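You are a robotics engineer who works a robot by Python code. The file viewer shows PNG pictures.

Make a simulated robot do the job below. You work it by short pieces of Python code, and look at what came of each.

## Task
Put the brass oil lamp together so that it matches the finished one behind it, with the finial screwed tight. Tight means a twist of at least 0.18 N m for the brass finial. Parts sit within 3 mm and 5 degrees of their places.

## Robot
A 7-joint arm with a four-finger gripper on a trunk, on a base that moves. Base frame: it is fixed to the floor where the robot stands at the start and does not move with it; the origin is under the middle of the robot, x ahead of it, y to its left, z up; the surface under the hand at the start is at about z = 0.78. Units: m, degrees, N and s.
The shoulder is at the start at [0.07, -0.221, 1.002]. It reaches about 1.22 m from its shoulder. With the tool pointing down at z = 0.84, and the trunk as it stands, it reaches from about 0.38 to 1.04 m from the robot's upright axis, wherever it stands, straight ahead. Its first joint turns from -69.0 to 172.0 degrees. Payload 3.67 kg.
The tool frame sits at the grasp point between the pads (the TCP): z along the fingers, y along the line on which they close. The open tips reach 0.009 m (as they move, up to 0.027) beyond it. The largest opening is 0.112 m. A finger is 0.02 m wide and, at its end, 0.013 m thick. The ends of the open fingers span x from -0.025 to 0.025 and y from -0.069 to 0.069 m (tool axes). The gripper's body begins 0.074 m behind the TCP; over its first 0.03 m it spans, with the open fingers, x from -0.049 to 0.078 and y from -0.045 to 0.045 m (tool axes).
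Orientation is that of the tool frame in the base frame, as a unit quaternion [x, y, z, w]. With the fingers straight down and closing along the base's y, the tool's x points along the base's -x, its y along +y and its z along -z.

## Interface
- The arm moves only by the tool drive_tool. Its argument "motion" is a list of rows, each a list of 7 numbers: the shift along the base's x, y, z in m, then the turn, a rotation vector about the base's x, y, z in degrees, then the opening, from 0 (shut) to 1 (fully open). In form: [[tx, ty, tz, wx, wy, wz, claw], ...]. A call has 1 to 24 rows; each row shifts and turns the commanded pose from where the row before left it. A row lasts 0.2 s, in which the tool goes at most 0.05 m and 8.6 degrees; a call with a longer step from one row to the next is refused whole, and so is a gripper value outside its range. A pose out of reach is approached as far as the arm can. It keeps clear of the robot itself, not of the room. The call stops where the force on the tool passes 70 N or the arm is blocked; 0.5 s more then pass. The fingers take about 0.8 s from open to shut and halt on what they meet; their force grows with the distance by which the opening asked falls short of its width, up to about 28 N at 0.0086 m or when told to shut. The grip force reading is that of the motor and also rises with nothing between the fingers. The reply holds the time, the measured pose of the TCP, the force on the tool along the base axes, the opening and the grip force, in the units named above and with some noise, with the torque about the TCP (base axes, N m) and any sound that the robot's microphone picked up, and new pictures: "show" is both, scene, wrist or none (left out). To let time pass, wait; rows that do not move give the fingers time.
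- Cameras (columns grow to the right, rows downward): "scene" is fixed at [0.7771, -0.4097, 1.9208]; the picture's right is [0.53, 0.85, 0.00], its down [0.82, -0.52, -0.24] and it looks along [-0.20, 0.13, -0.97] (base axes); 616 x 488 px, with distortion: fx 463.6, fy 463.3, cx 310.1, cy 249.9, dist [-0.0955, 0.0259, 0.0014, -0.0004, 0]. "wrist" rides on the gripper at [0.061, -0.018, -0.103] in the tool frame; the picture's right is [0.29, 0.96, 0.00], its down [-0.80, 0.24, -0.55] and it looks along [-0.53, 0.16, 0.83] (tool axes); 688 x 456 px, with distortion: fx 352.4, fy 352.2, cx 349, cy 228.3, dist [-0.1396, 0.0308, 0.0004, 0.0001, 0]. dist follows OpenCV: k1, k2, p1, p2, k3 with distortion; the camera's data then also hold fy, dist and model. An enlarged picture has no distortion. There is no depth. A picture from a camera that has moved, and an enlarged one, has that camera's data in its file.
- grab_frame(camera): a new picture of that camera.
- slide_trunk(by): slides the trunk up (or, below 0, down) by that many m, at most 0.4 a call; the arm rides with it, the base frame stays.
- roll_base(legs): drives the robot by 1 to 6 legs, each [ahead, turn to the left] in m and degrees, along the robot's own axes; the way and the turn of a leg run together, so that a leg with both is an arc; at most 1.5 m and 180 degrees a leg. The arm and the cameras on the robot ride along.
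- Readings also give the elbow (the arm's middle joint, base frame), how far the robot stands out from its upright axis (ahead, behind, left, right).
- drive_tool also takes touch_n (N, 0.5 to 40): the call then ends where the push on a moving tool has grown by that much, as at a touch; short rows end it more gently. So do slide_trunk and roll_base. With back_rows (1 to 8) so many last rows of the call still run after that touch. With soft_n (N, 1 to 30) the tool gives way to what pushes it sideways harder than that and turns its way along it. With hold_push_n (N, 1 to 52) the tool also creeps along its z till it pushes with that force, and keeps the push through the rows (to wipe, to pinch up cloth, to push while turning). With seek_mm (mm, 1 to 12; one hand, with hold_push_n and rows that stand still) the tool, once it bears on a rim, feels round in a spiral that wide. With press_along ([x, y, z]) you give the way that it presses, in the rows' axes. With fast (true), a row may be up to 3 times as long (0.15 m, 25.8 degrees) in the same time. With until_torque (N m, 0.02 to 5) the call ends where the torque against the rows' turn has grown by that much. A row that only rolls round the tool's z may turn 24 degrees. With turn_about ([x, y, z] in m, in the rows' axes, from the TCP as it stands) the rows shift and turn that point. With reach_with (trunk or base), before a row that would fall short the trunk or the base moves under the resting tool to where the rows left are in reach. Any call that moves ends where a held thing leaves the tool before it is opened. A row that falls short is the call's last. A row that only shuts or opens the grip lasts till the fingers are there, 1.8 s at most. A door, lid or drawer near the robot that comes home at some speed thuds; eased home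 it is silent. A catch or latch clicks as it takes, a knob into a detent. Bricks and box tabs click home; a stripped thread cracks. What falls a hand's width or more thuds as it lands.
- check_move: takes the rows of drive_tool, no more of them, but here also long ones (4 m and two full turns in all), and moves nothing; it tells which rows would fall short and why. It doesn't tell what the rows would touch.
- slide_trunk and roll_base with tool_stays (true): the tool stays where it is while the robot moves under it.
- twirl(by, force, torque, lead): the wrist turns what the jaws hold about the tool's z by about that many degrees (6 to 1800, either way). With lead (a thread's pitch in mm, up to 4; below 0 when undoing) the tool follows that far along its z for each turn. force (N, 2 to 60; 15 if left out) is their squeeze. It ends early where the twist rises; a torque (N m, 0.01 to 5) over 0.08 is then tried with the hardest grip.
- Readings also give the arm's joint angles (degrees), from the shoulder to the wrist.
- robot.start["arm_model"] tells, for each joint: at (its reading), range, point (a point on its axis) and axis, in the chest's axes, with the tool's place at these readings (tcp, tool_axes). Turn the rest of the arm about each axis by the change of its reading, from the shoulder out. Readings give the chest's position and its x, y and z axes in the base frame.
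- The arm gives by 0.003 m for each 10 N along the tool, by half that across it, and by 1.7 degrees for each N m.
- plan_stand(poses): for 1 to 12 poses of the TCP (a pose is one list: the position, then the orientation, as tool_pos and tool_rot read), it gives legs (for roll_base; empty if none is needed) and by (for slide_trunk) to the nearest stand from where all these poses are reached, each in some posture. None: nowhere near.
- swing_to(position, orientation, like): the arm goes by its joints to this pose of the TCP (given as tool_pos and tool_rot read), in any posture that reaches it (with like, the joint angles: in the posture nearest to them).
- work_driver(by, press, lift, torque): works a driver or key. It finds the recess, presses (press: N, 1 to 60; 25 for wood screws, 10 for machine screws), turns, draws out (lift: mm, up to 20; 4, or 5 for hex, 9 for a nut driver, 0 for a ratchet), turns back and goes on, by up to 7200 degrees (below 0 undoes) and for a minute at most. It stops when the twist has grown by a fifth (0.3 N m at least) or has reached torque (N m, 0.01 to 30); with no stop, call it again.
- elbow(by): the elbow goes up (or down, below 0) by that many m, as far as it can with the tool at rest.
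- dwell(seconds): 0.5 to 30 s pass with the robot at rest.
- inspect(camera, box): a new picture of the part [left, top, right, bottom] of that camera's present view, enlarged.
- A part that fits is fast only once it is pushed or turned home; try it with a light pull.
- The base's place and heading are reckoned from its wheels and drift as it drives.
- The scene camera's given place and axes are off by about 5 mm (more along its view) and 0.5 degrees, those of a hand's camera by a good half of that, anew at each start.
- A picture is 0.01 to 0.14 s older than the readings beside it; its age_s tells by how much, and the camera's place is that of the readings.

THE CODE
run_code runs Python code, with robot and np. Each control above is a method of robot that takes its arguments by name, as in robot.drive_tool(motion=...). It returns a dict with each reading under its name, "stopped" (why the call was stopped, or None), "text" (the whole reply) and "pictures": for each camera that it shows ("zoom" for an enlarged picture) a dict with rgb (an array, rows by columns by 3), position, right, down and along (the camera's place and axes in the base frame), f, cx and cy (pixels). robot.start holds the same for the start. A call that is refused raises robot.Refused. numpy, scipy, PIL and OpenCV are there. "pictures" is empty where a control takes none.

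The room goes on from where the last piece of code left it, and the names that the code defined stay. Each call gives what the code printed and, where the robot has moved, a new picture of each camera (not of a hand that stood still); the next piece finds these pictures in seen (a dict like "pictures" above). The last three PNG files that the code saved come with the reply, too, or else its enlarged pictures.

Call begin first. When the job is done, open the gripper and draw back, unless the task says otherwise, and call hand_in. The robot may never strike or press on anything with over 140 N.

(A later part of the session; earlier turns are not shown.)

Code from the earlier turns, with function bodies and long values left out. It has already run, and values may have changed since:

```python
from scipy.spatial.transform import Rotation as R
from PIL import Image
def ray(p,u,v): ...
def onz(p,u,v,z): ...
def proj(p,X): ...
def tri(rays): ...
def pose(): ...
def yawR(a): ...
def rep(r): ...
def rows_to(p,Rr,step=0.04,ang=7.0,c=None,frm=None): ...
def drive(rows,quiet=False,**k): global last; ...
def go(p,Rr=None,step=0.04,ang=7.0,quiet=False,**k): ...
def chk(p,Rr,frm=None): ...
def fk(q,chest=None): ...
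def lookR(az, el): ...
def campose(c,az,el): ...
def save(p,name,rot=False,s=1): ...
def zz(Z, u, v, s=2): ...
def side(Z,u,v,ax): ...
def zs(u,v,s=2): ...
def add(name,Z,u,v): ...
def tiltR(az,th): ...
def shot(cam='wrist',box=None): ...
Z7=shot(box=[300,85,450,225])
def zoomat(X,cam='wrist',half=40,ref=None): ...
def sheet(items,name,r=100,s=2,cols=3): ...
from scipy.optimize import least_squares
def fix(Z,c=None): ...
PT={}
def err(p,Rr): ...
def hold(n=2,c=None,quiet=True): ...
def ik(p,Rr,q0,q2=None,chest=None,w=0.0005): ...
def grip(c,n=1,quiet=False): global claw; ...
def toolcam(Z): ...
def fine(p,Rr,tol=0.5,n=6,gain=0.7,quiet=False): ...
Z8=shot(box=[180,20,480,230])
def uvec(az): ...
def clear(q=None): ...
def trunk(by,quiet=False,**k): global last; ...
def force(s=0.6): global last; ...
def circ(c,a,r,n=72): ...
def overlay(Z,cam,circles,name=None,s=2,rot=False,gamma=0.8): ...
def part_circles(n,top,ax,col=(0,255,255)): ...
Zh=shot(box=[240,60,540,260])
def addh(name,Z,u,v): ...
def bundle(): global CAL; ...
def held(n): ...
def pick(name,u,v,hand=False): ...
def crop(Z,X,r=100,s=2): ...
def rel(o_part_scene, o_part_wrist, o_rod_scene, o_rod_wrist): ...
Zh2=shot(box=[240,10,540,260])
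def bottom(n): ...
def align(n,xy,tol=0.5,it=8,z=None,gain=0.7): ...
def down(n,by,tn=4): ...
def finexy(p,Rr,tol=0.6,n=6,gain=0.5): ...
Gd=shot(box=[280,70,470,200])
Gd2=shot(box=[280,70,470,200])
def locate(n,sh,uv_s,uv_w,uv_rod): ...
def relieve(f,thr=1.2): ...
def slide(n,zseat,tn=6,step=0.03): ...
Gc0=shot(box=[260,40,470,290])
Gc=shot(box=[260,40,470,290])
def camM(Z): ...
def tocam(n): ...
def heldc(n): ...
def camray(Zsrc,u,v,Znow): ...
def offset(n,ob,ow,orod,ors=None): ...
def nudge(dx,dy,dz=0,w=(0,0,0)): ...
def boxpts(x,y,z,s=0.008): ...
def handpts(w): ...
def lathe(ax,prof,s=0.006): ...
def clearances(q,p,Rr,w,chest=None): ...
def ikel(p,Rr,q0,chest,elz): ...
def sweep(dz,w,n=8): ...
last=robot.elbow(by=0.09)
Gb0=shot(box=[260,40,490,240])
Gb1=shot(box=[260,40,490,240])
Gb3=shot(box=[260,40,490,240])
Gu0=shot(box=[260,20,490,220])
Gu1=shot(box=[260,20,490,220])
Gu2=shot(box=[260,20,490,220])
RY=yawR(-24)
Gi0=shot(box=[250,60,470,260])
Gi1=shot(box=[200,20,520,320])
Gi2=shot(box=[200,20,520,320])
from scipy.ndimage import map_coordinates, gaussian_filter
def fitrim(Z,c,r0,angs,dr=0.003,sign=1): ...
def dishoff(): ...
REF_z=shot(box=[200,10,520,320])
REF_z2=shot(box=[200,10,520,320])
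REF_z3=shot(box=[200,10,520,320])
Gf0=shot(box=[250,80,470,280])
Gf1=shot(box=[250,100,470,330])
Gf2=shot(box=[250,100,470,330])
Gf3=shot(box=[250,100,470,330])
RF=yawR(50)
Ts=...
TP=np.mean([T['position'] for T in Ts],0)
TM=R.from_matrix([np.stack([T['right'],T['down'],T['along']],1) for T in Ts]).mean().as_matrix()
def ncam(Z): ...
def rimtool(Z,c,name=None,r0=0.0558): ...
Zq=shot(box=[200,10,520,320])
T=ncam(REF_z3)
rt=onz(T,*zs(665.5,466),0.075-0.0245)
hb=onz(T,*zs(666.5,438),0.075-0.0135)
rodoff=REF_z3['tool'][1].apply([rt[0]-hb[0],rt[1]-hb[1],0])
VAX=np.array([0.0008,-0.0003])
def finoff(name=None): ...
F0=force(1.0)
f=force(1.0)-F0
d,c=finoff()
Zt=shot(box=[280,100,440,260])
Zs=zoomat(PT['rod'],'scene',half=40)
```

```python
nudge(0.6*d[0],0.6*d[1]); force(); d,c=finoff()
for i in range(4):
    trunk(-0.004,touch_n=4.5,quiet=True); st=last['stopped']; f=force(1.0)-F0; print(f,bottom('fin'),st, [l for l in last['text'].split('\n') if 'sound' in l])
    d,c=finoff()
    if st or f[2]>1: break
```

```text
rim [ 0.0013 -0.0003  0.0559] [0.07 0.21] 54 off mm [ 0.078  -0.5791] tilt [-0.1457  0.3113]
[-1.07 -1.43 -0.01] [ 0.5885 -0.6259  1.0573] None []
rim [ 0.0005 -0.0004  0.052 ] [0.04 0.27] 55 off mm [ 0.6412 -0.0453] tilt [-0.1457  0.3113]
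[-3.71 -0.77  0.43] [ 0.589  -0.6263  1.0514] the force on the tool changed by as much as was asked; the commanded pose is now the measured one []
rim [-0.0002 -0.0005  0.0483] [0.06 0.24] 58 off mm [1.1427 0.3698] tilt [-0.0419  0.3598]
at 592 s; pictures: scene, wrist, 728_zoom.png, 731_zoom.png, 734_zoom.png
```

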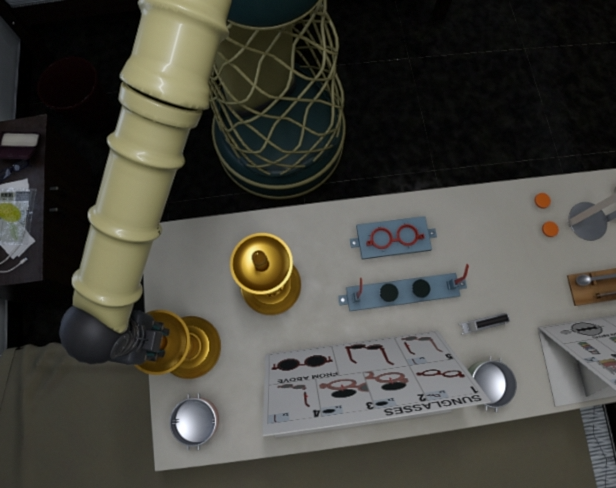

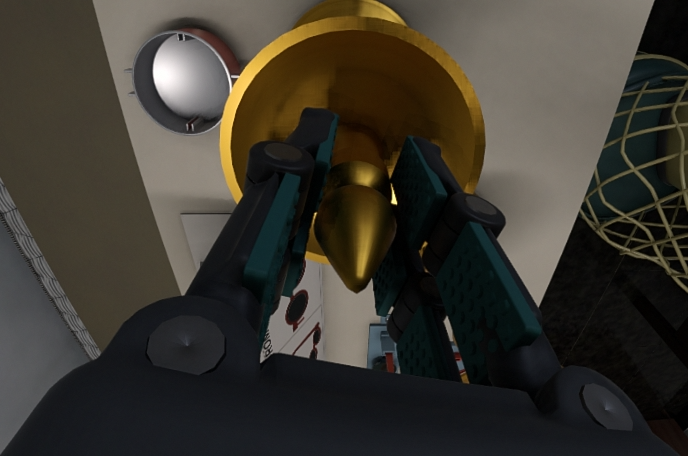

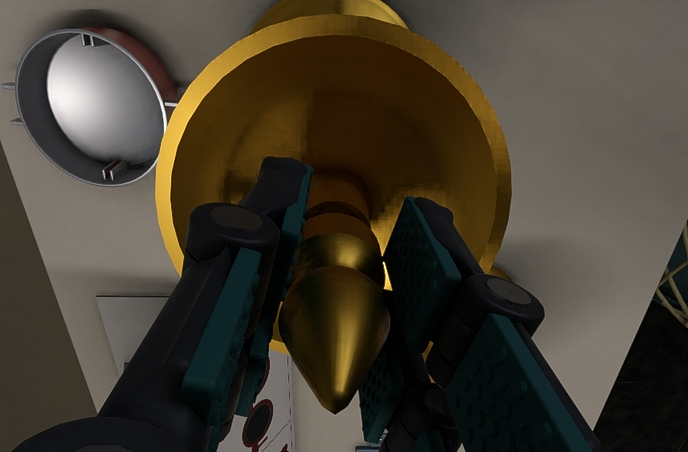

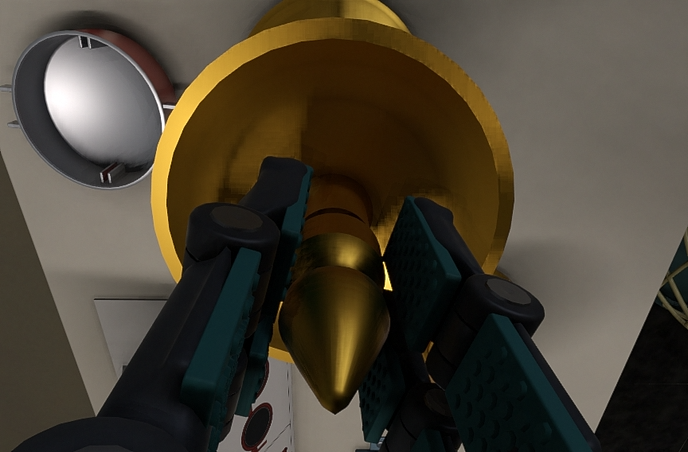

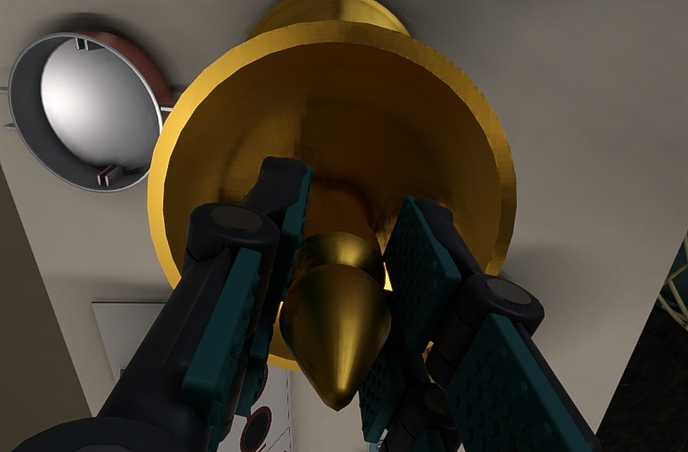

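```python
f=relieve(force(1.0)-F0,thr=0.9); print(last['wrist_torque'])
d,c=finoff()
Gf4=shot(box=[250,100,470,330])
Image.fromarray(np.hstack([(255*(g['rgb'][:,150:540]/255.)**0.6).astype(np.uint8) for g in (Gf3,Gf4)])).resize((1560,904),Image.LANCZOS).save('o3.png')
```

```text
relieved [-2.47  1.18  0.15]
  relieved [ 3.03 -1.    0.57]
  relieved [ 1.47  0.48 -2.13]
  relieved [-2.86  0.46 -0.17]
[-0.03, 0.0, 0.01]
rim [-0.0001 -0.0005  0.0483] [0.06 0.26] 58 off mm [1.1167 0.3639] tilt [0.0066 0.2561]
at 598 s; pictures: scene, wrist, o3.png
```

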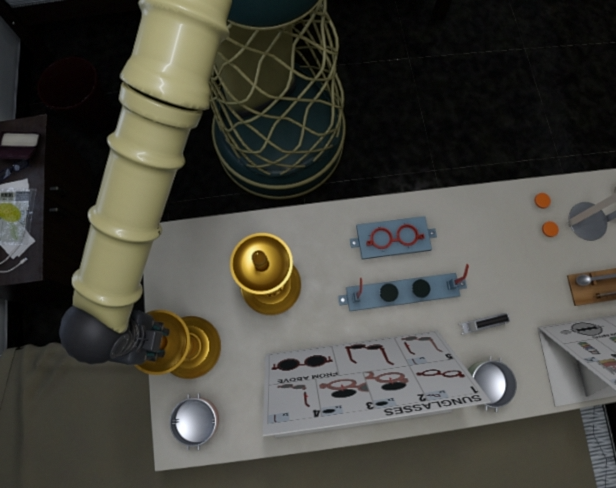

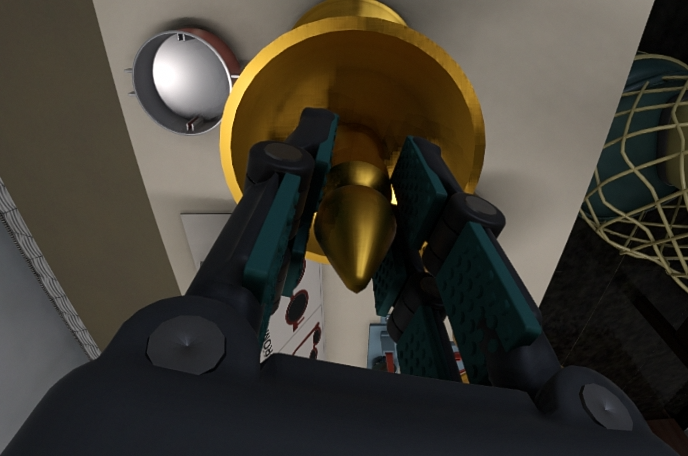

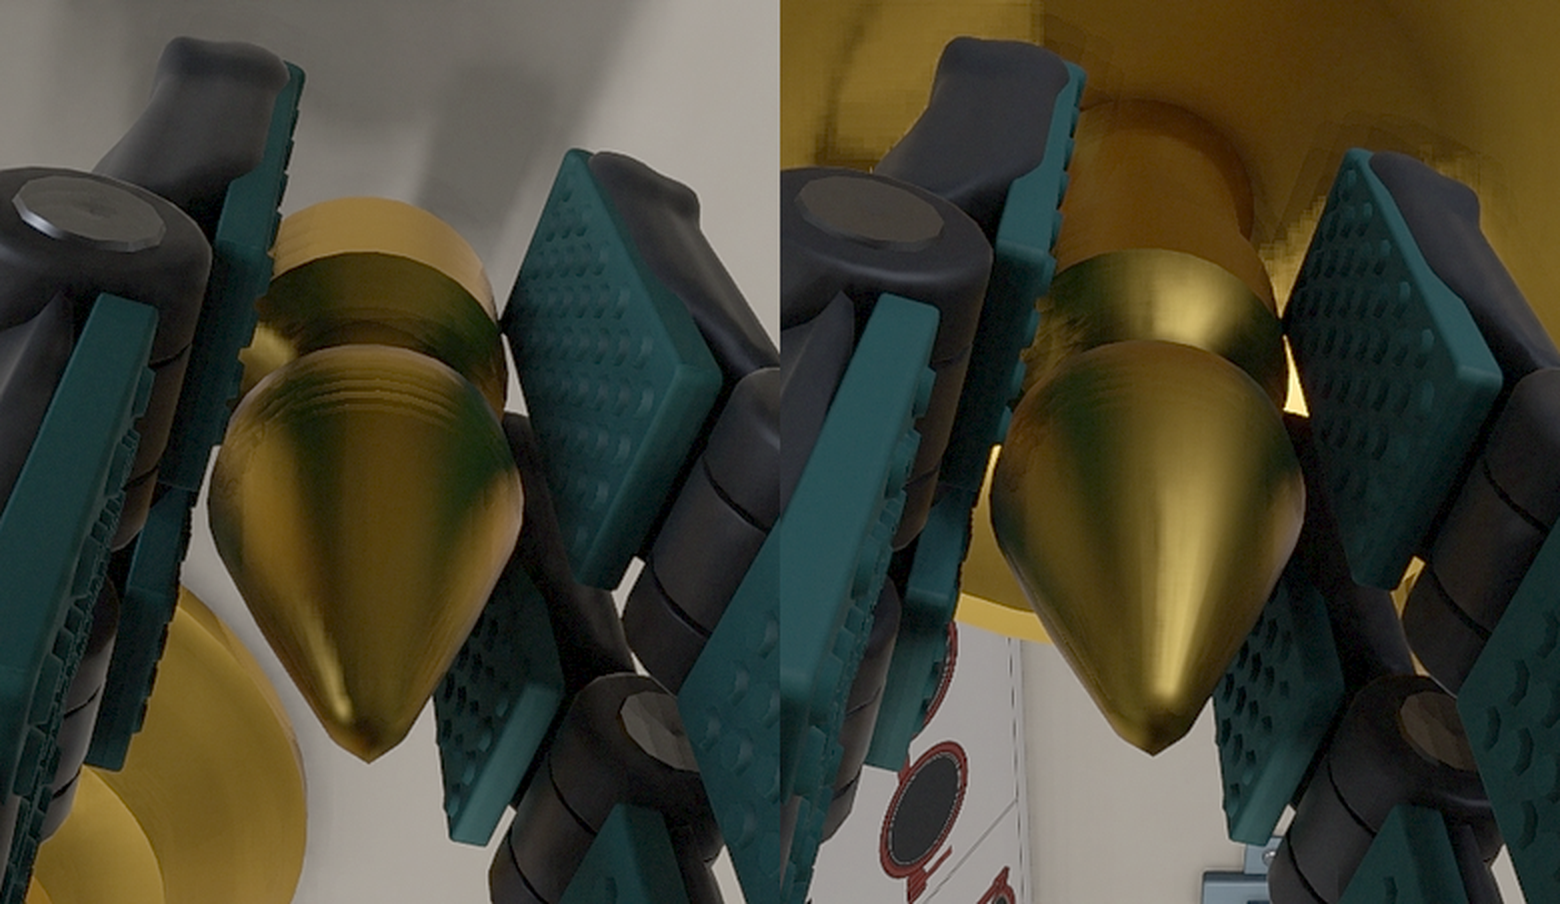

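```python
nudge(-0.0003,0,-0.001); f=force(1.0)-F0; print(f); d,c=finoff()
if f[2]<2:
    nudge(0,0,-0.001); f=force(1.0)-F0; print(f); d,c=finoff()
print(last['joint angles'])
```

```text
[ 1.06 -0.57  2.8 ]
rim [-0.0001 -0.0005  0.0484] [0.06 0.29] 57 off mm [1.0908 0.3686] tilt [0.0066 0.2561]
[127.6, 3.6, -45.8, 88.6, -139.2, 55.4, 69.7]
at 599 s; pictures: scene, wrist, 750_zoom.png
```

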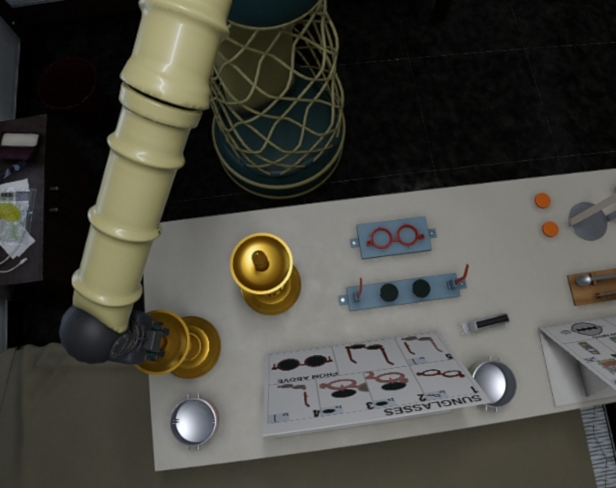

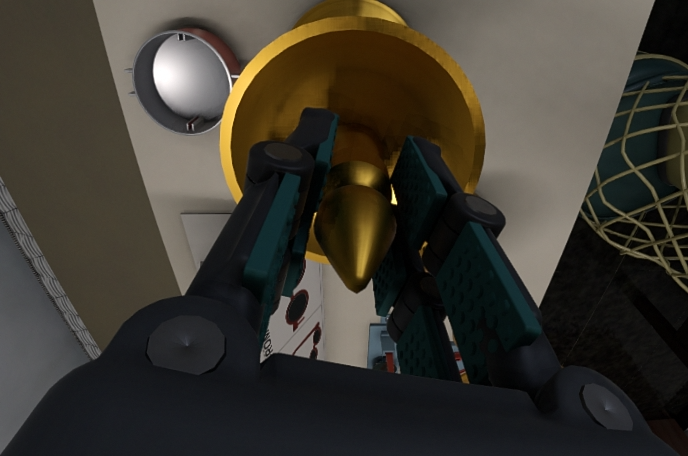

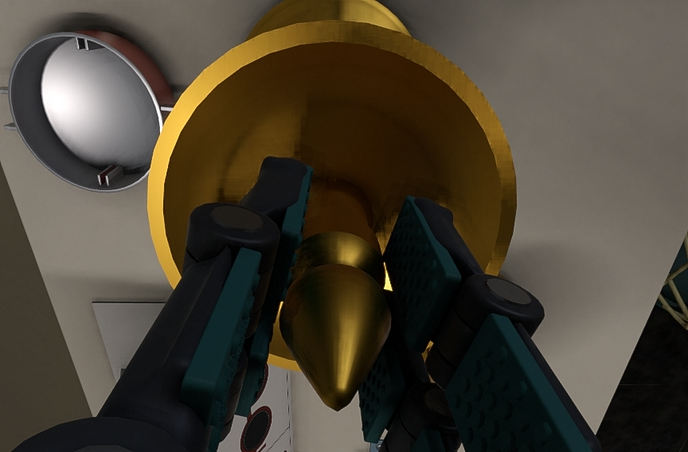

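```python
last=robot.twirl(by=360,force=15,lead=1.25); print(last['text']); claw=last['gripper_width']/0.112
print(force())
d,c=finoff()
Gf5=shot(box=[250,100,470,330])
Image.fromarray(np.hstack([(255*(g['rgb'][:,150:540]/255.)**0.6).astype(np.uint8) for g in (Gf4,Gf5)])).resize((1560,904),Image.LANCZOS).save('o3.png')
```

```text
time_s: 623.5
tool_pos: [0.5912, -0.626, 1.081]
tool_rot: [-0.419, 0.908, 0.0, -0.003]
ft_force: [0.5, -0.1, -0.4]
mean force: [0.03, 0.13, 0.0]
wrist_torque: [0.0, -0.02, -0.02]
gripper_width: 0.0407
grip_force: 0.2
joint angles: [113.6, -6.1, -64.9, 88.3, -116.2, 70.2, 58.2]
elbow: [0.4215, -0.1972, 1.4493]
trunk travel left (down, up): [-0.704, 0.136]
robot x, y, heading: [-0.1285, 0.0012, -0.2]
stands out: [0.78, 0.28, 0.3, 0.708]
chest position: [-0.1316, 0.0009, 1.256]
chest axes: [[1.0, 0.0012, -0.0004], [-0.0012, 1.0, 0.0004], [0.0004, -0.0004, 1.0]]
fingers rolled: 360.0
strokes: 4
[-0.2   0.35 -0.03]
rim [ 0.0011 -0.0007  0.0479] [0.07 0.15] 62 off mm [ 0.4992 -0.6965] tilt [0.3121 0.144 ]
at 624 s; pictures: scene, wrist, o3.png
```

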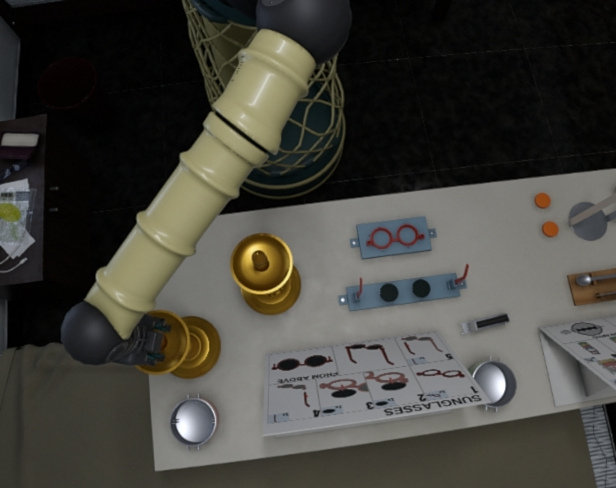

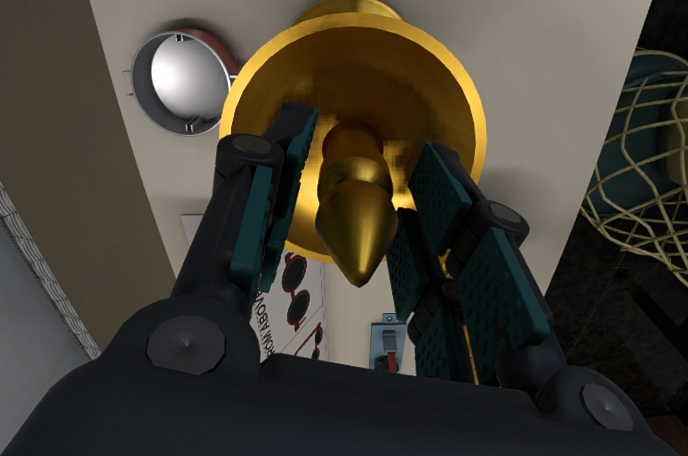

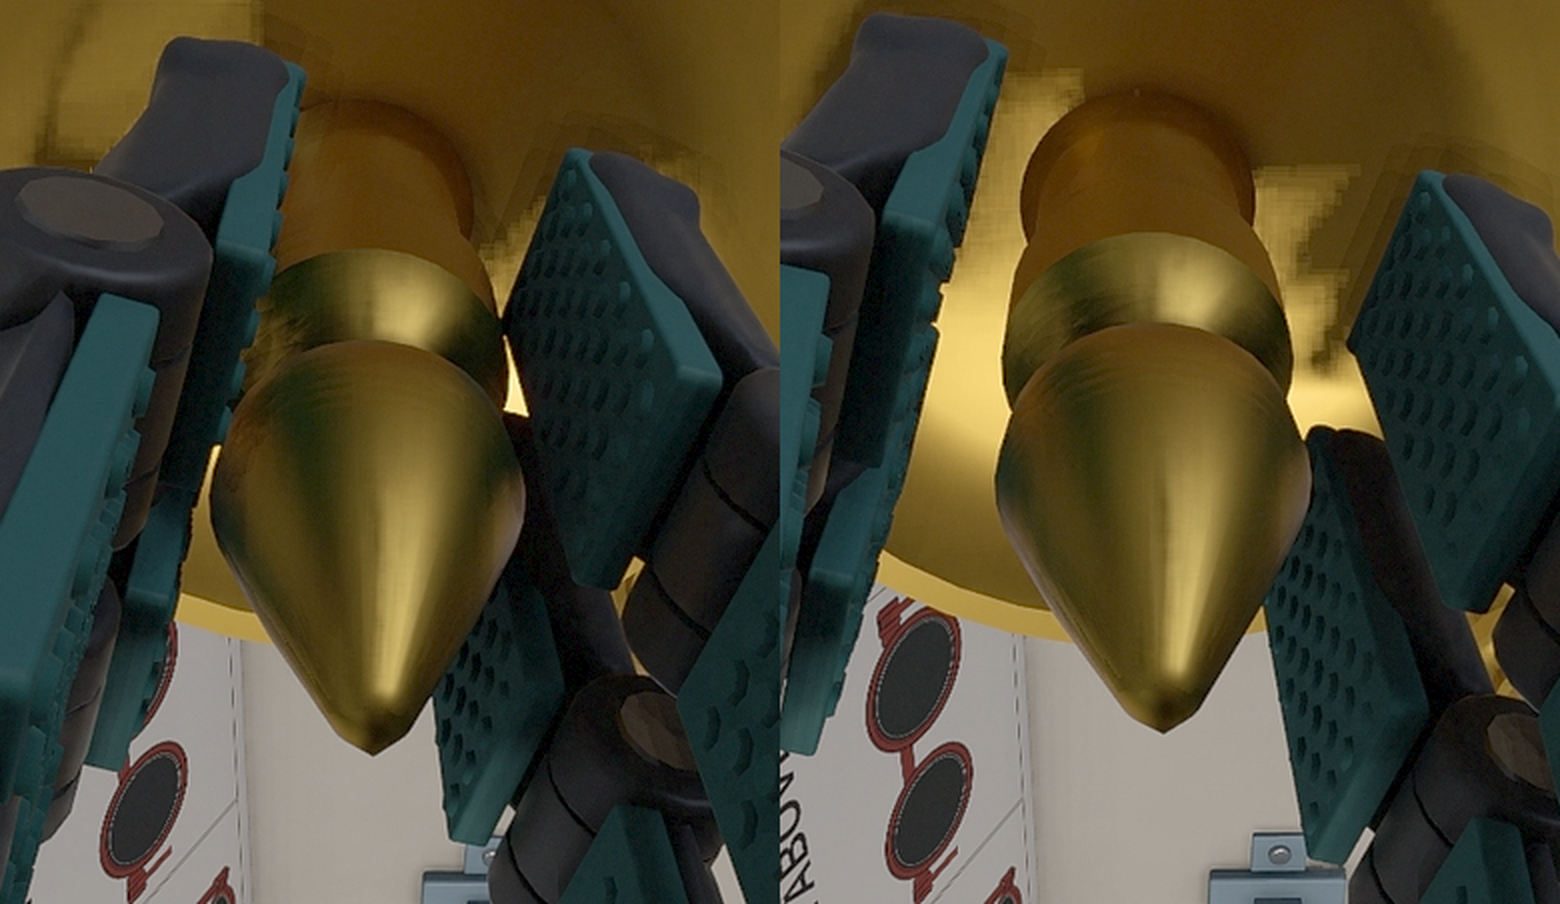

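```python
def tipz(Z,u,v,c):
    o,dv=ray(ncam(Z),u,v); t=((c[:2]-o[:2])@dv[:2])/(dv[:2]@dv[:2]); X=o+t*dv; return round((c[2]-X[2])*1000,2),np.round((X[:2]-c[:2])*1000,2)
print('tip above rim, mm: before',tipz(Gf4,373/2+150-.25,756/2-.25,np.array([-0.0001,-0.0005,0.0483])),'after',tipz(Gf5,(1164-780)/2+150-.25,733/2-.25,c))
print(clear())
last=robot.twirl(by=720,force=15,lead=1.25); print(last['text']); claw=last['gripper_width']/0.112
force(); d,c=finoff(); print(clear())
Gf6=shot(box=[250,100,470,330])
Image.fromarray(np.hstack([(255*(g['rgb'][:,150:540]/255.)**0.6).astype(np.uint8) for g in (Gf5,Gf6)])).resize((1560,904),Image.LANCZOS).save('o3.png')
```

```text
tip above rim, mm: before (np.float64(83.78), array([0.06, 0.17])) after (np.float64(82.43), array([0.25, 0.74]))
[0.262, 0.244]
time_s: 668.9
tool_pos: [0.5907, -0.6258, 1.0813]
tool_rot: [-0.422, 0.907, 0.005, -0.006]
ft_force: [0.1, 0.0, 0.3]
mean force: [0.16, -0.14, -0.29]
wrist_torque: [-0.02, 0.01, 0.01]
gripper_width: 0.0407
grip_force: 0.1
joint angles: [108.4, -7.9, -71.7, 87.9, -110.2, 76.3, 55.8]
elbow: [0.4362, -0.1834, 1.4084]
trunk travel left (down, up): [-0.704, 0.136]
robot x, y, heading: [-0.1285, 0.0012, -0.2]
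stands out: [0.779, 0.28, 0.3, 0.709]
chest position: [-0.1318, 0.0008, 1.256]
chest axes: [[1.0, 0.0012, -0.0003], [-0.0012, 1.0, 0.0005], [0.0003, -0.0005, 1.0]]
fingers rolled: 720.0
strokes: 6
rim [ 0.0009 -0.0017  0.0481] [0.06 0.25] 62 off mm [ 1.3424 -1.2065] tilt [ 0.8647 -0.2293]
[0.245, 0.244]
at 670 s; pictures: scene, wrist, o3.png
```

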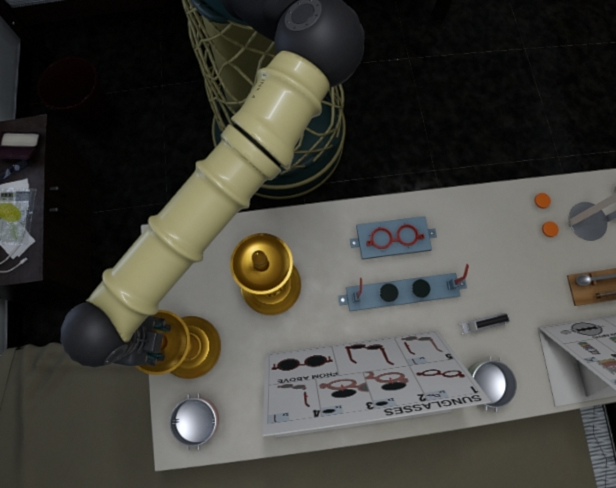

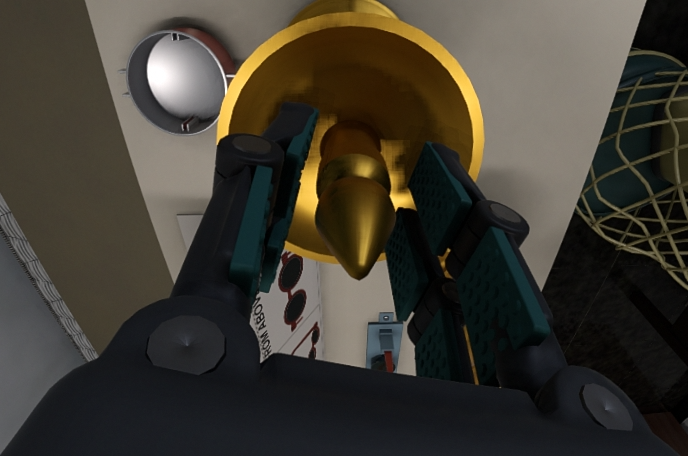

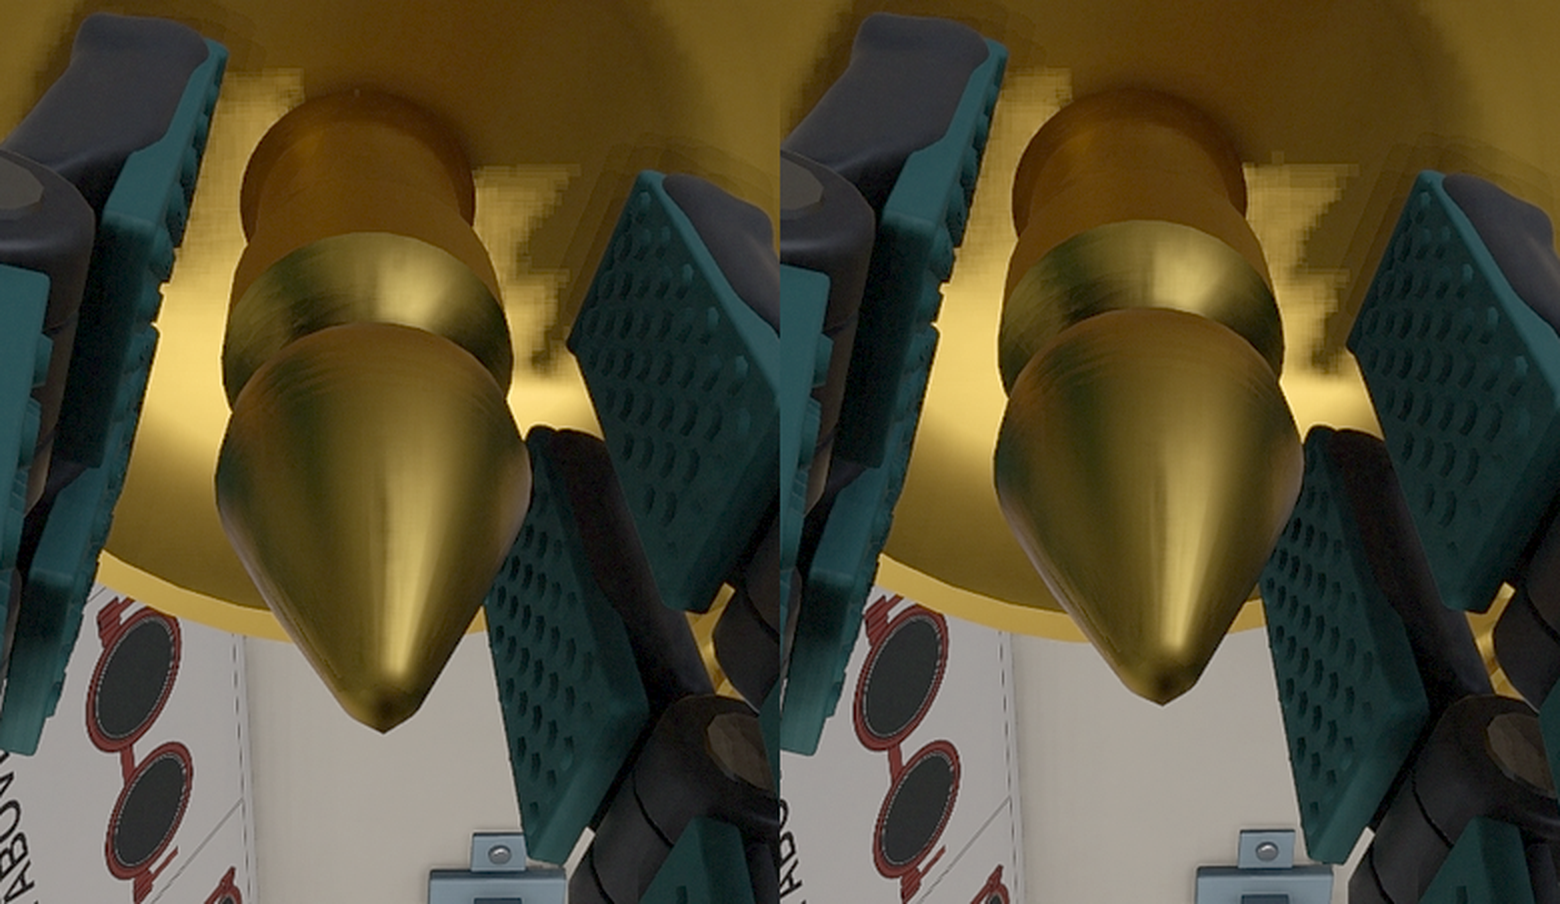

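```python
print('tip above rim',tipz(Gf6,(1162-780)/2+150-.25,706/2-.25,c))
w=np.degrees(np.cross(pose()[1].apply([0,0,-1]),[0,0,1.]))
nudge(0,0,-0.0035,0.8*w); force()
for i in range(3):
    d,c=finoff(); d=d-0.6*rodoff
    if np.linalg.norm(d[:2])<0.0005: break
    nudge(0.7*d[0],0.7*d[1]); force()
last=robot.twirl(by=1080,force=15,torque=0.26,lead=1.25); print(last['text']); claw=last['gripper_width']/0.112
force(); d,c=finoff(); print(clear())
Gf7=shot(box=[250,100,470,330])
Image.fromarray(np.hstack([(255*(g['rgb'][:,150:540]/255.)**0.6).astype(np.uint8) for g in (Gf6,Gf7)])).resize((1560,904),Image.LANCZOS).save('o3.png')
```

```text
tip above rim (np.float64(80.12), array([0.54, 1.6 ]))
rim [ 0.0004 -0.0016  0.0445] [0.06 0.15] 62 off mm [ 1.6211 -0.7258] tilt [0.2079 0.0965]
rim [ 0.0013 -0.0002  0.045 ] [0.06 0.18] 61 off mm [-0.0325 -0.6091] tilt [0.2079 0.0965]
rim [ 0.0013 -0.0003  0.0451] [0.07 0.25] 63 off mm [ 0.0022 -0.6382] tilt [0.2079 0.0965]
time_s: 704.9
tool_pos: [0.5902, -0.6263, 1.0792]
tool_rot: [-0.514, 0.858, 0.001, -0.007]
ft_force: [-0.4, -0.1, 0.7]
mean force: [-0.09, 0.13, -0.18]
wrist_torque: [0.0, -0.01, 0.02]
gripper_width: 0.0407
grip_force: 0.1
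joint angles: [108.5, -7.9, -71.3, 88.1, -110.4, 75.3, 43.7]
elbow: [0.4348, -0.1811, 1.4086]
trunk travel left (down, up): [-0.704, 0.136]
robot x, y, heading: [-0.1285, 0.0012, -0.2]
stands out: [0.779, 0.28, 0.3, 0.713]
chest position: [-0.1318, 0.0008, 1.256]
chest axes: [[1.0, 0.0011, -0.0003], [-0.0011, 1.0, 0.0004], [0.0003, -0.0004, 1.0]]
fingers rolled: 385.0
strokes: 5
stopped: the twist at the wrist rose to the torque asked for
rim [-0.0006 -0.0011  0.0452] [0.07 0.38] 64 off mm [1.7529 0.6681] tilt [0.7468 0.3139]
[0.244, 0.241]
at 705 s; pictures: scene, wrist, o3.png
```

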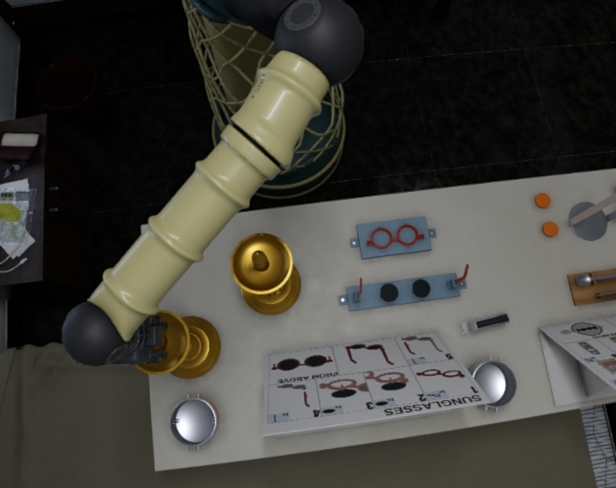

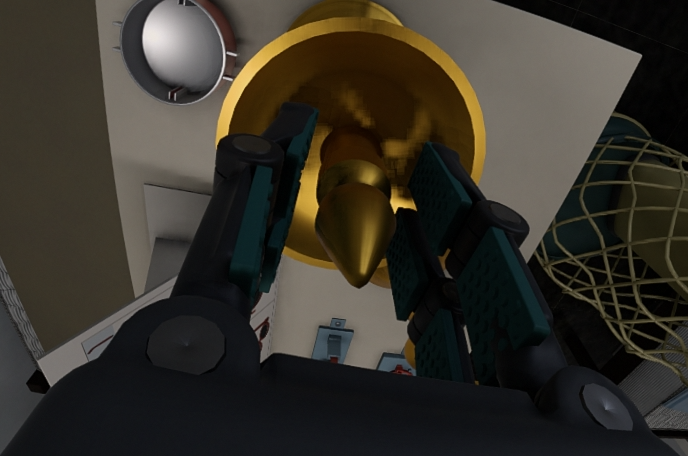

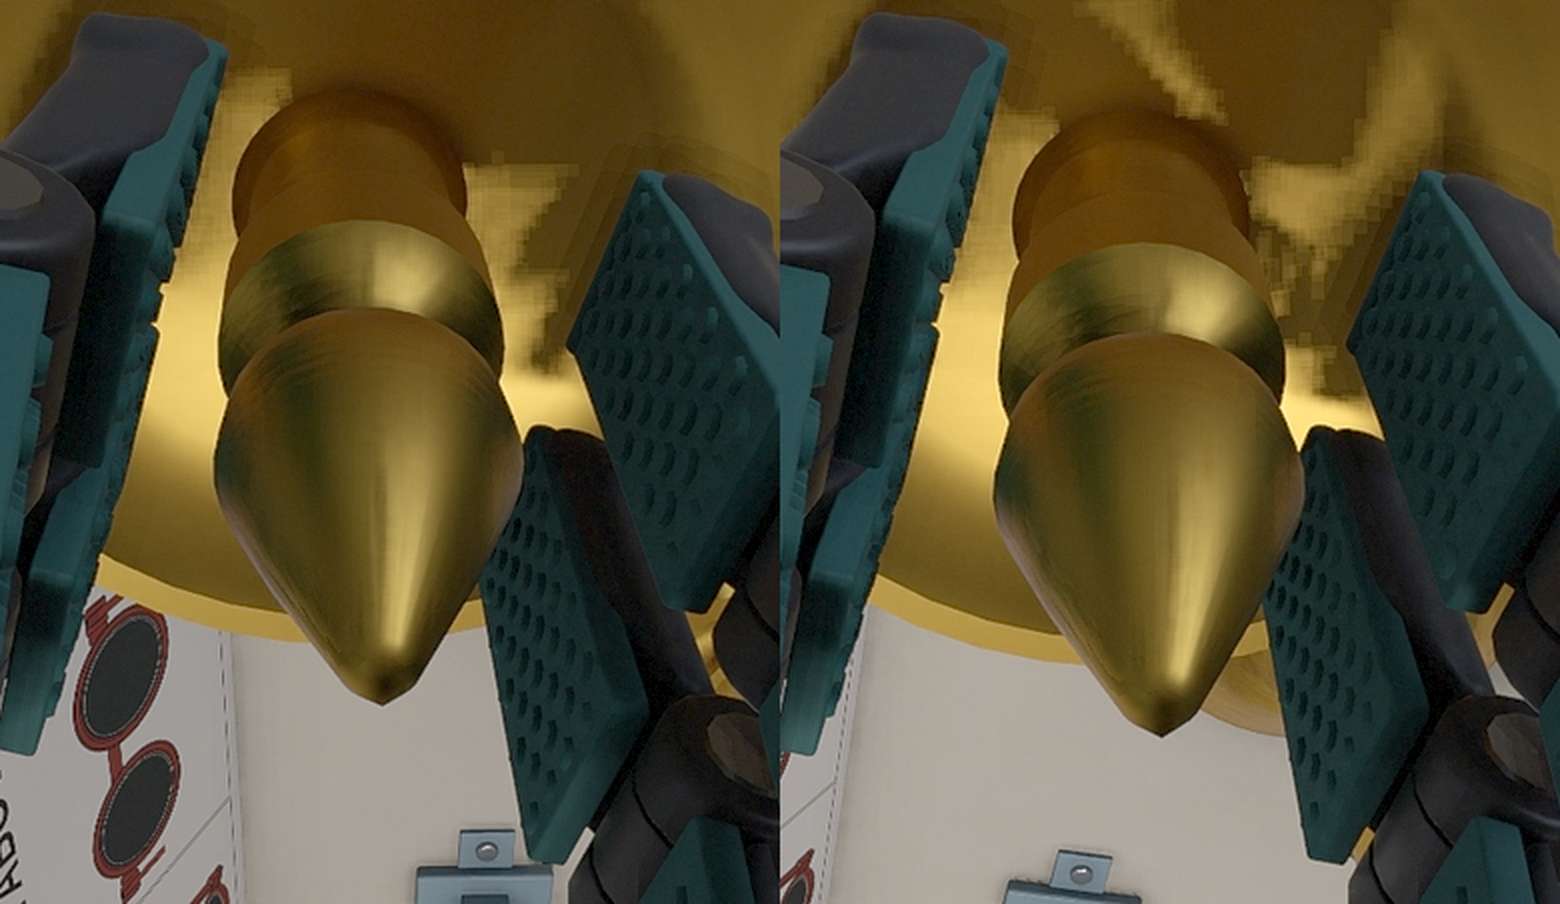

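```python
print('tip above rim',tipz(Gf7,(1161-780)/2+150-.25,738/2-.25,c))
w=np.degrees(np.cross(pose()[1].apply([0,0,-1]),[0,0,1.]))
nudge(0,0,-0.0015,0.8*w); force()
for i in range(4):
    d,c=finoff(); d=d-0.6*rodoff
    if np.linalg.norm(d[:2])<0.0005: break
    nudge(0.7*d[0],0.7*d[1]); force()
def torq(n=8):
    global last
    T=[];Fm=[]
    for i in range(n):
        last=robot.dwell(seconds=0.5); T.append(last['wrist_torque']); Fm.append(last['mean force'])
    return np.mean(T,0),np.mean(Fm,0)
def yaw(): x=pose()[1].apply([0,1,0]); return np.degrees(np.arctan2(x[1],x[0]))-90
T0,Fz=torq(); print('open',T0,Fz)
grip(0.275); grip(0.225); grip(0.05,2)
T1,F1=torq(); print('shut',T1-T0,F1,yaw())
for i in range(14):
    nudge(0,0,0,(0,0,-0.3)); T1,F1=torq(5); print(i,'Tz',round(T1[2]-T0[2],3),'F',F1,'yaw',round(yaw(),2),last['joint angles'][6],[l for l in last['text'].split('\n') if 'sound' in l])
    if T1[2]-T0[2]>0.225: break
```

```text
tip above rim (np.float64(78.59), array([0.48, 1.41]))
rim [-0.0006 -0.0006  0.0435] [0.05 0.17] 62 off mm [1.2718 0.8364] tilt [0.0983 0.0589]
rim [ 0.0005 -0.0003  0.044 ] [0.06 0.16] 62 off mm [0.5094 0.037 ] tilt [0.0983 0.0589]
open [-0.0025 -0.0037  0.0112] [ 0.015   0.1562 -0.0163]
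t 712.5 pos [0.5902, -0.6256, 1.0759] rot [-0.514, 0.858, 0.0, -0.001] F [-0.4, -0.3, 0.5] T [0.0, -0.03, 0.02] w 0.0304 g 0.0 q [108.7, -7.8, -71.0, 88.5, -109.8, 75.0, 43.3] stop None
t 713.1 pos [0.5906, -0.6254, 1.0762] rot [-0.514, 0.858, 0.001, -0.001] F [-0.8, 0.0, -0.1] T [0.03, 0.04, 0.02] w 0.0264 g 4.4 q [108.7, -7.8, -71.0, 88.3, -109.9, 75.1, 43.4] stop None
t 714.3 pos [0.5905, -0.6254, 1.0762] rot [-0.516, 0.857, 0.0, -0.002] F [0.3, -0.3, -0.4] T [0.03, -0.01, 0.05] w 0.0264 g 27.1 q [108.7, -7.8, -71.0, 88.4, -109.9, 75.1, 43.2] stop None
shut [ 0.01   -0.0225  0.0563] [1.5687 0.0575 0.0538] 62.00591982945349
0 Tz 0.045 F [ 1.732  0.016 -0.152] yaw 62.01 43.3 []
1 Tz 0.075 F [-0.576  1.58   1.084] yaw 61.75 43.6 []
2 Tz 0.059 F [ 1.804 -0.09  -0.086] yaw 61.75 43.6 []
3 Tz 0.105 F [ 1.848  0.128 -0.15 ] yaw 61.34 43.9 []
4 Tz 0.089 F [ 0.424 -2.358  0.006] yaw 60.93 44.3 []
5 Tz 0.107 F [-2.528 -1.332  1.002] yaw 60.67 44.7 []
6 Tz 0.091 F [-2.596 -1.356  1.028] yaw 60.0 45.1 []
7 Tz 0.115 F [-2.972 -1.046 -0.046] yaw 59.75 45.5 []
8 Tz 0.063 F [-2.566 -1.192  0.182] yaw 59.75 45.6 []
9 Tz 0.081 F [-2.916 -1.06  -0.164] yaw 59.33 45.9 []
10 Tz 0.111 F [ 1.426 -0.202 -0.074] yaw 58.92 46.2 []
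11 Tz 0.109 F [1.826 0.038 0.01 ] yaw 58.67 46.5 []
12 Tz 0.063 F [ 2.432 -0.46   1.66 ] yaw 58.67 46.6 []
13 Tz 0.077 F [ 2.69  -0.466  1.652] yaw 58.25 46.9 []
at 760 s; pictures: scene, wrist, 780_zoom.png, 783_zoom.png
```

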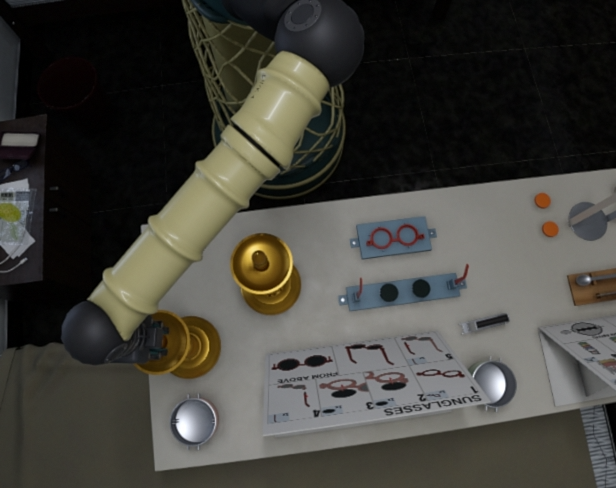

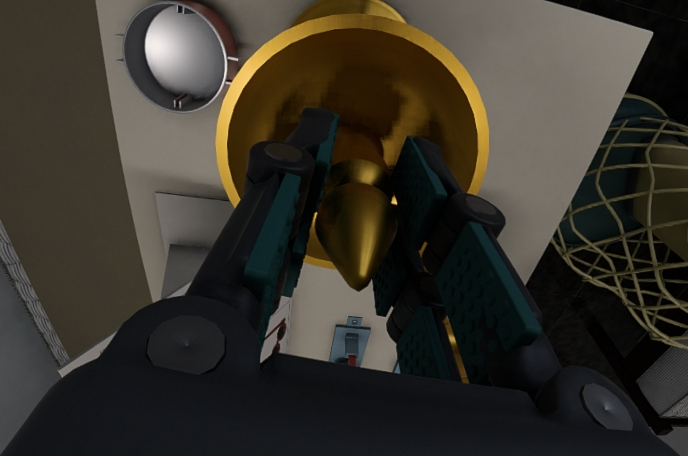

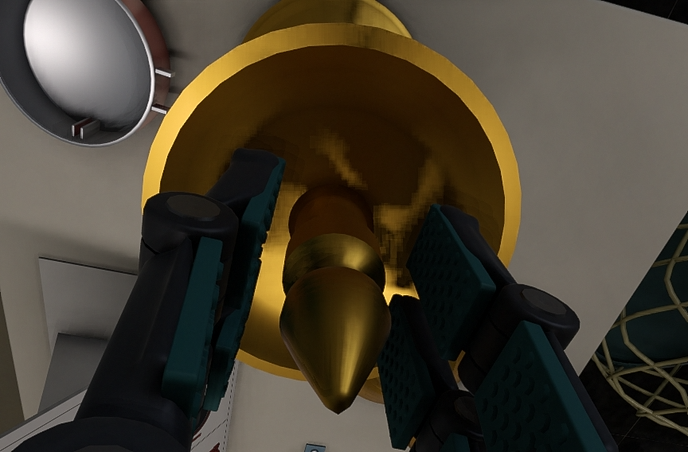

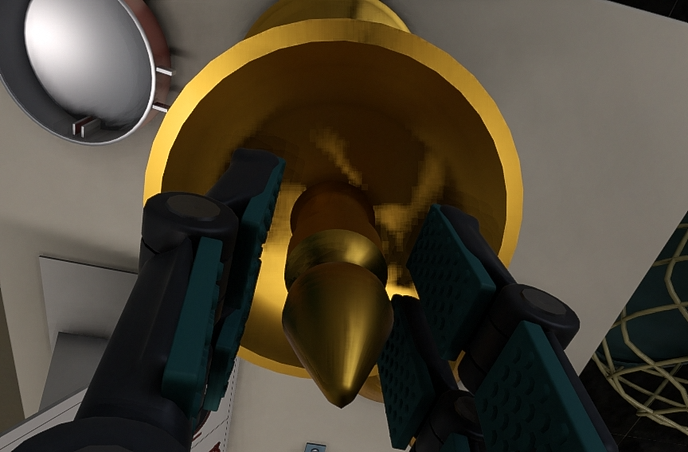

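```python
SB0=shot('scene',[125,305,225,385]); WB0=shot(box=[200,10,520,320])
for i in range(10):
    drive([[0,0,0,0,0,-2.0,claw]],quiet=True); t_imm=last['wrist_torque'][2]; s=[l for l in last['text'].split('\n') if 'sound' in l]
    Ts_=[]
    for k in range(4): last=robot.dwell(seconds=0.5); Ts_.append(last['wrist_torque'][2])
    print(i,t_imm,Ts_,'mean',round(np.mean(Ts_)-T0[2],3),'F',last['mean force'],'yaw',round(yaw(),2),s)
    if np.mean(Ts_)-T0[2]>0.23: break
SB1=shot('scene',[125,305,225,385])
Image.fromarray(np.hstack([SB0['rgb'],SB1['rgb']])).save('o3.png')
```

```text
0 0.33 [0.16, 0.13, 0.1, 0.11] mean 0.114 F [-1.11, 2.08, 1.01] yaw 56.31 []
1 0.4 [0.28, 0.14, 0.15, 0.07] mean 0.149 F [-0.16, -2.53, 0.13] yaw 54.36 []
2 0.4 [0.34, 0.2, 0.18, 0.1] mean 0.194 F [0.24, -3.57, 0.1] yaw 52.21 []
3 0.4 [0.29, 0.2, 0.11, 0.13] mean 0.171 F [0.11, -3.43, 0.18] yaw 50.41 []
4 0.4 [0.25, 0.22, 0.13, 0.15] mean 0.176 F [-2.44, -1.94, -0.09] yaw 48.16 []
5 0.44 [0.22, 0.22, 0.15, 0.12] mean 0.166 F [-2.49, -2.28, 0.43] yaw 46.26 []
6 0.4 [0.24, 0.14, 0.14, 0.14] mean 0.154 F [-2.0, -2.05, 0.38] yaw 44.52 []
7 0.43 [0.22, 0.21, 0.17, 0.15] mean 0.176 F [-2.59, -1.54, -0.17] yaw 42.2 []
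8 0.43 [0.28, 0.19, 0.17, 0.1] mean 0.174 F [-2.49, -0.99, -0.42] yaw 40.39 []
9 0.43 [0.33, 0.18, 0.2, 0.15] mean 0.204 F [-2.83, -0.78, -0.06] yaw 38.06 []
at 786 s; pictures: scene, wrist, o3.png
```

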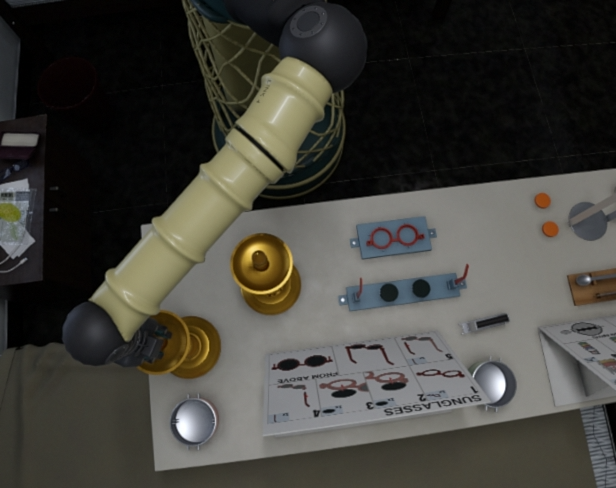

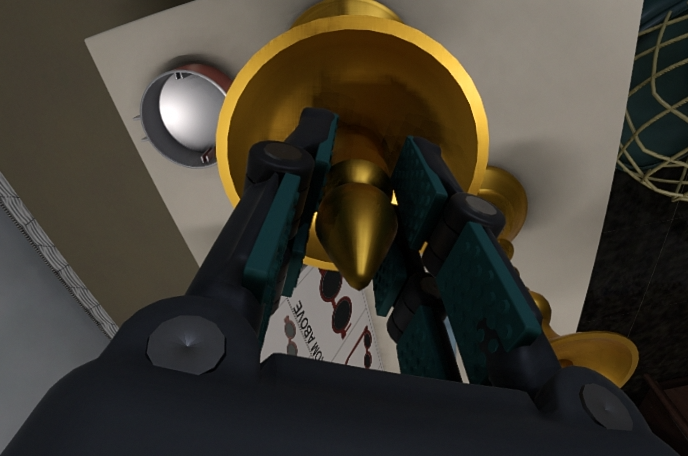

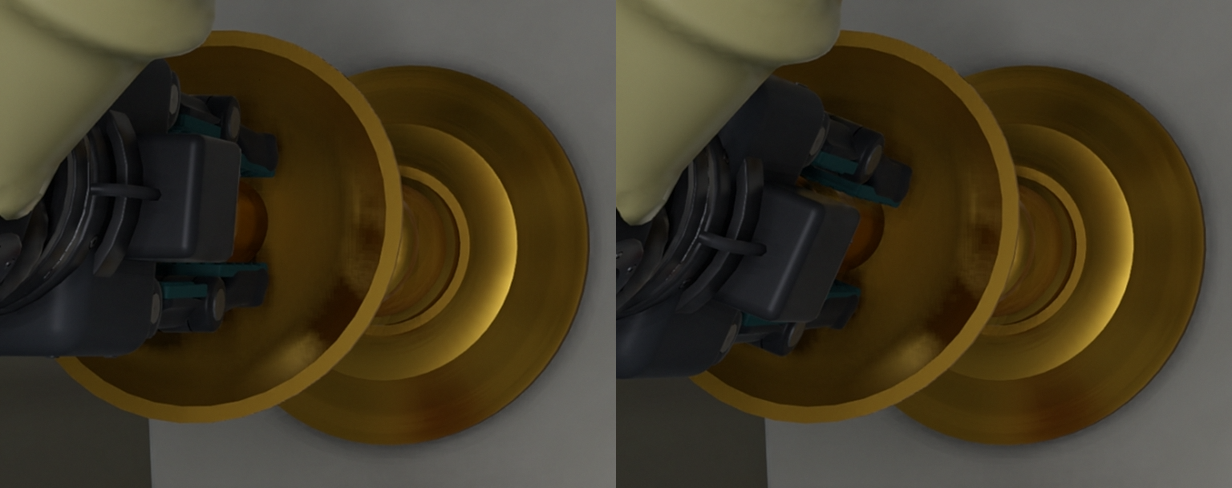

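```python
print(last['text'])
grip(0.25); grip(0.5); print(force())
trunk(0.10,touch_n=6); print(last['elbow'])
go([0.50,-0.60,1.19],yawR(0),ang=5); print(clear(),last['elbow'])
grip(1.0)
p,Rr=campose([0.30,-0.56,1.04],-13,5); print(p)
chk([p[0],p[1],1.15],Rr); chk(p,Rr)
```

```text
time_s: 785.7
tool_pos: [0.5907, -0.6254, 1.0761]
tool_rot: [-0.326, 0.945, 0.001, -0.005]
ft_force: [-3.8, -0.8, 0.2]
mean force: [-2.83, -0.78, -0.06]
wrist_torque: [-0.03, 0.01, 0.15]
gripper_width: 0.0267
grip_force: 27.2
joint angles: [106.9, -8.4, -73.2, 88.1, -108.2, 77.0, 66.9]
elbow: [0.4393, -0.179, 1.3946]
trunk travel left (down, up): [-0.704, 0.136]
robot x, y, heading: [-0.1285, 0.0012, -0.2]
stands out: [0.778, 0.28, 0.3, 0.703]
chest position: [-0.132, 0.0007, 1.256]
chest axes: [[1.0, 0.0011, -0.0001], [-0.0011, 1.0, 0.0006], [0.0001, -0.0006, 1.0]]
t 786.5 pos [0.5911, -0.6243, 1.0757] rot [-0.328, 0.945, 0.0, -0.004] F [-0.9, 0.8, -0.4] T [0.01, 0.01, -0.02] w 0.0282 g 0.6 q [106.9, -8.5, -73.2, 88.2, -108.1, 76.8, 66.9] stop None
t 787.1 pos [0.5907, -0.626, 1.0753] rot [-0.327, 0.945, -0.001, -0.004] F [-0.1, -0.1, -0.5] T [0.01, 0.02, 0.02] w 0.056 g 0.1 q [106.9, -8.4, -73.2, 88.1, -108.1, 76.8, 66.8] stop None
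[-0.16 -0.04 -0.21]
t 794.5 pos [0.5904, -0.6268, 1.1757] rot [-0.327, 0.945, -0.001, -0.004] F [0.2, -1.4, -0.3] T [0.01, -0.01, 0.04] w 0.056 g 0.1 q [107.1, -8.4, -73.0, 88.1, -108.3, 76.7, 66.9] stop None
[0.4387, -0.1767, 1.4971]
t 796.6 pos [0.5014, -0.5976, 1.1918] rot [0.001, 1.0, 0.001, 0.003] F [0.3, 0.4, 0.1] T [0.0, 0.02, 0.02] w 0.056 g 0.0 q [108.3, -13.7, -76.5, 103.3, -105.3, 77.7, 94.4] stop None
[0.348, 0.365] [0.4291, -0.1303, 1.5088]
t 797.3 pos [0.5013, -0.5977, 1.1924] rot [0.001, 1.0, 0.002, 0.002] F [-0.1, 0.1, 0.5] T [-0.01, -0.03, 0.02] w 0.1119 g 0.1 q [108.3, -13.7, -76.5, 103.2, -105.3, 77.7, 94.5] stop None
[ 0.417  -0.5873  1.0255]
every row is in reach
every row is in reach
at 797 s; pictures: scene, wrist
```

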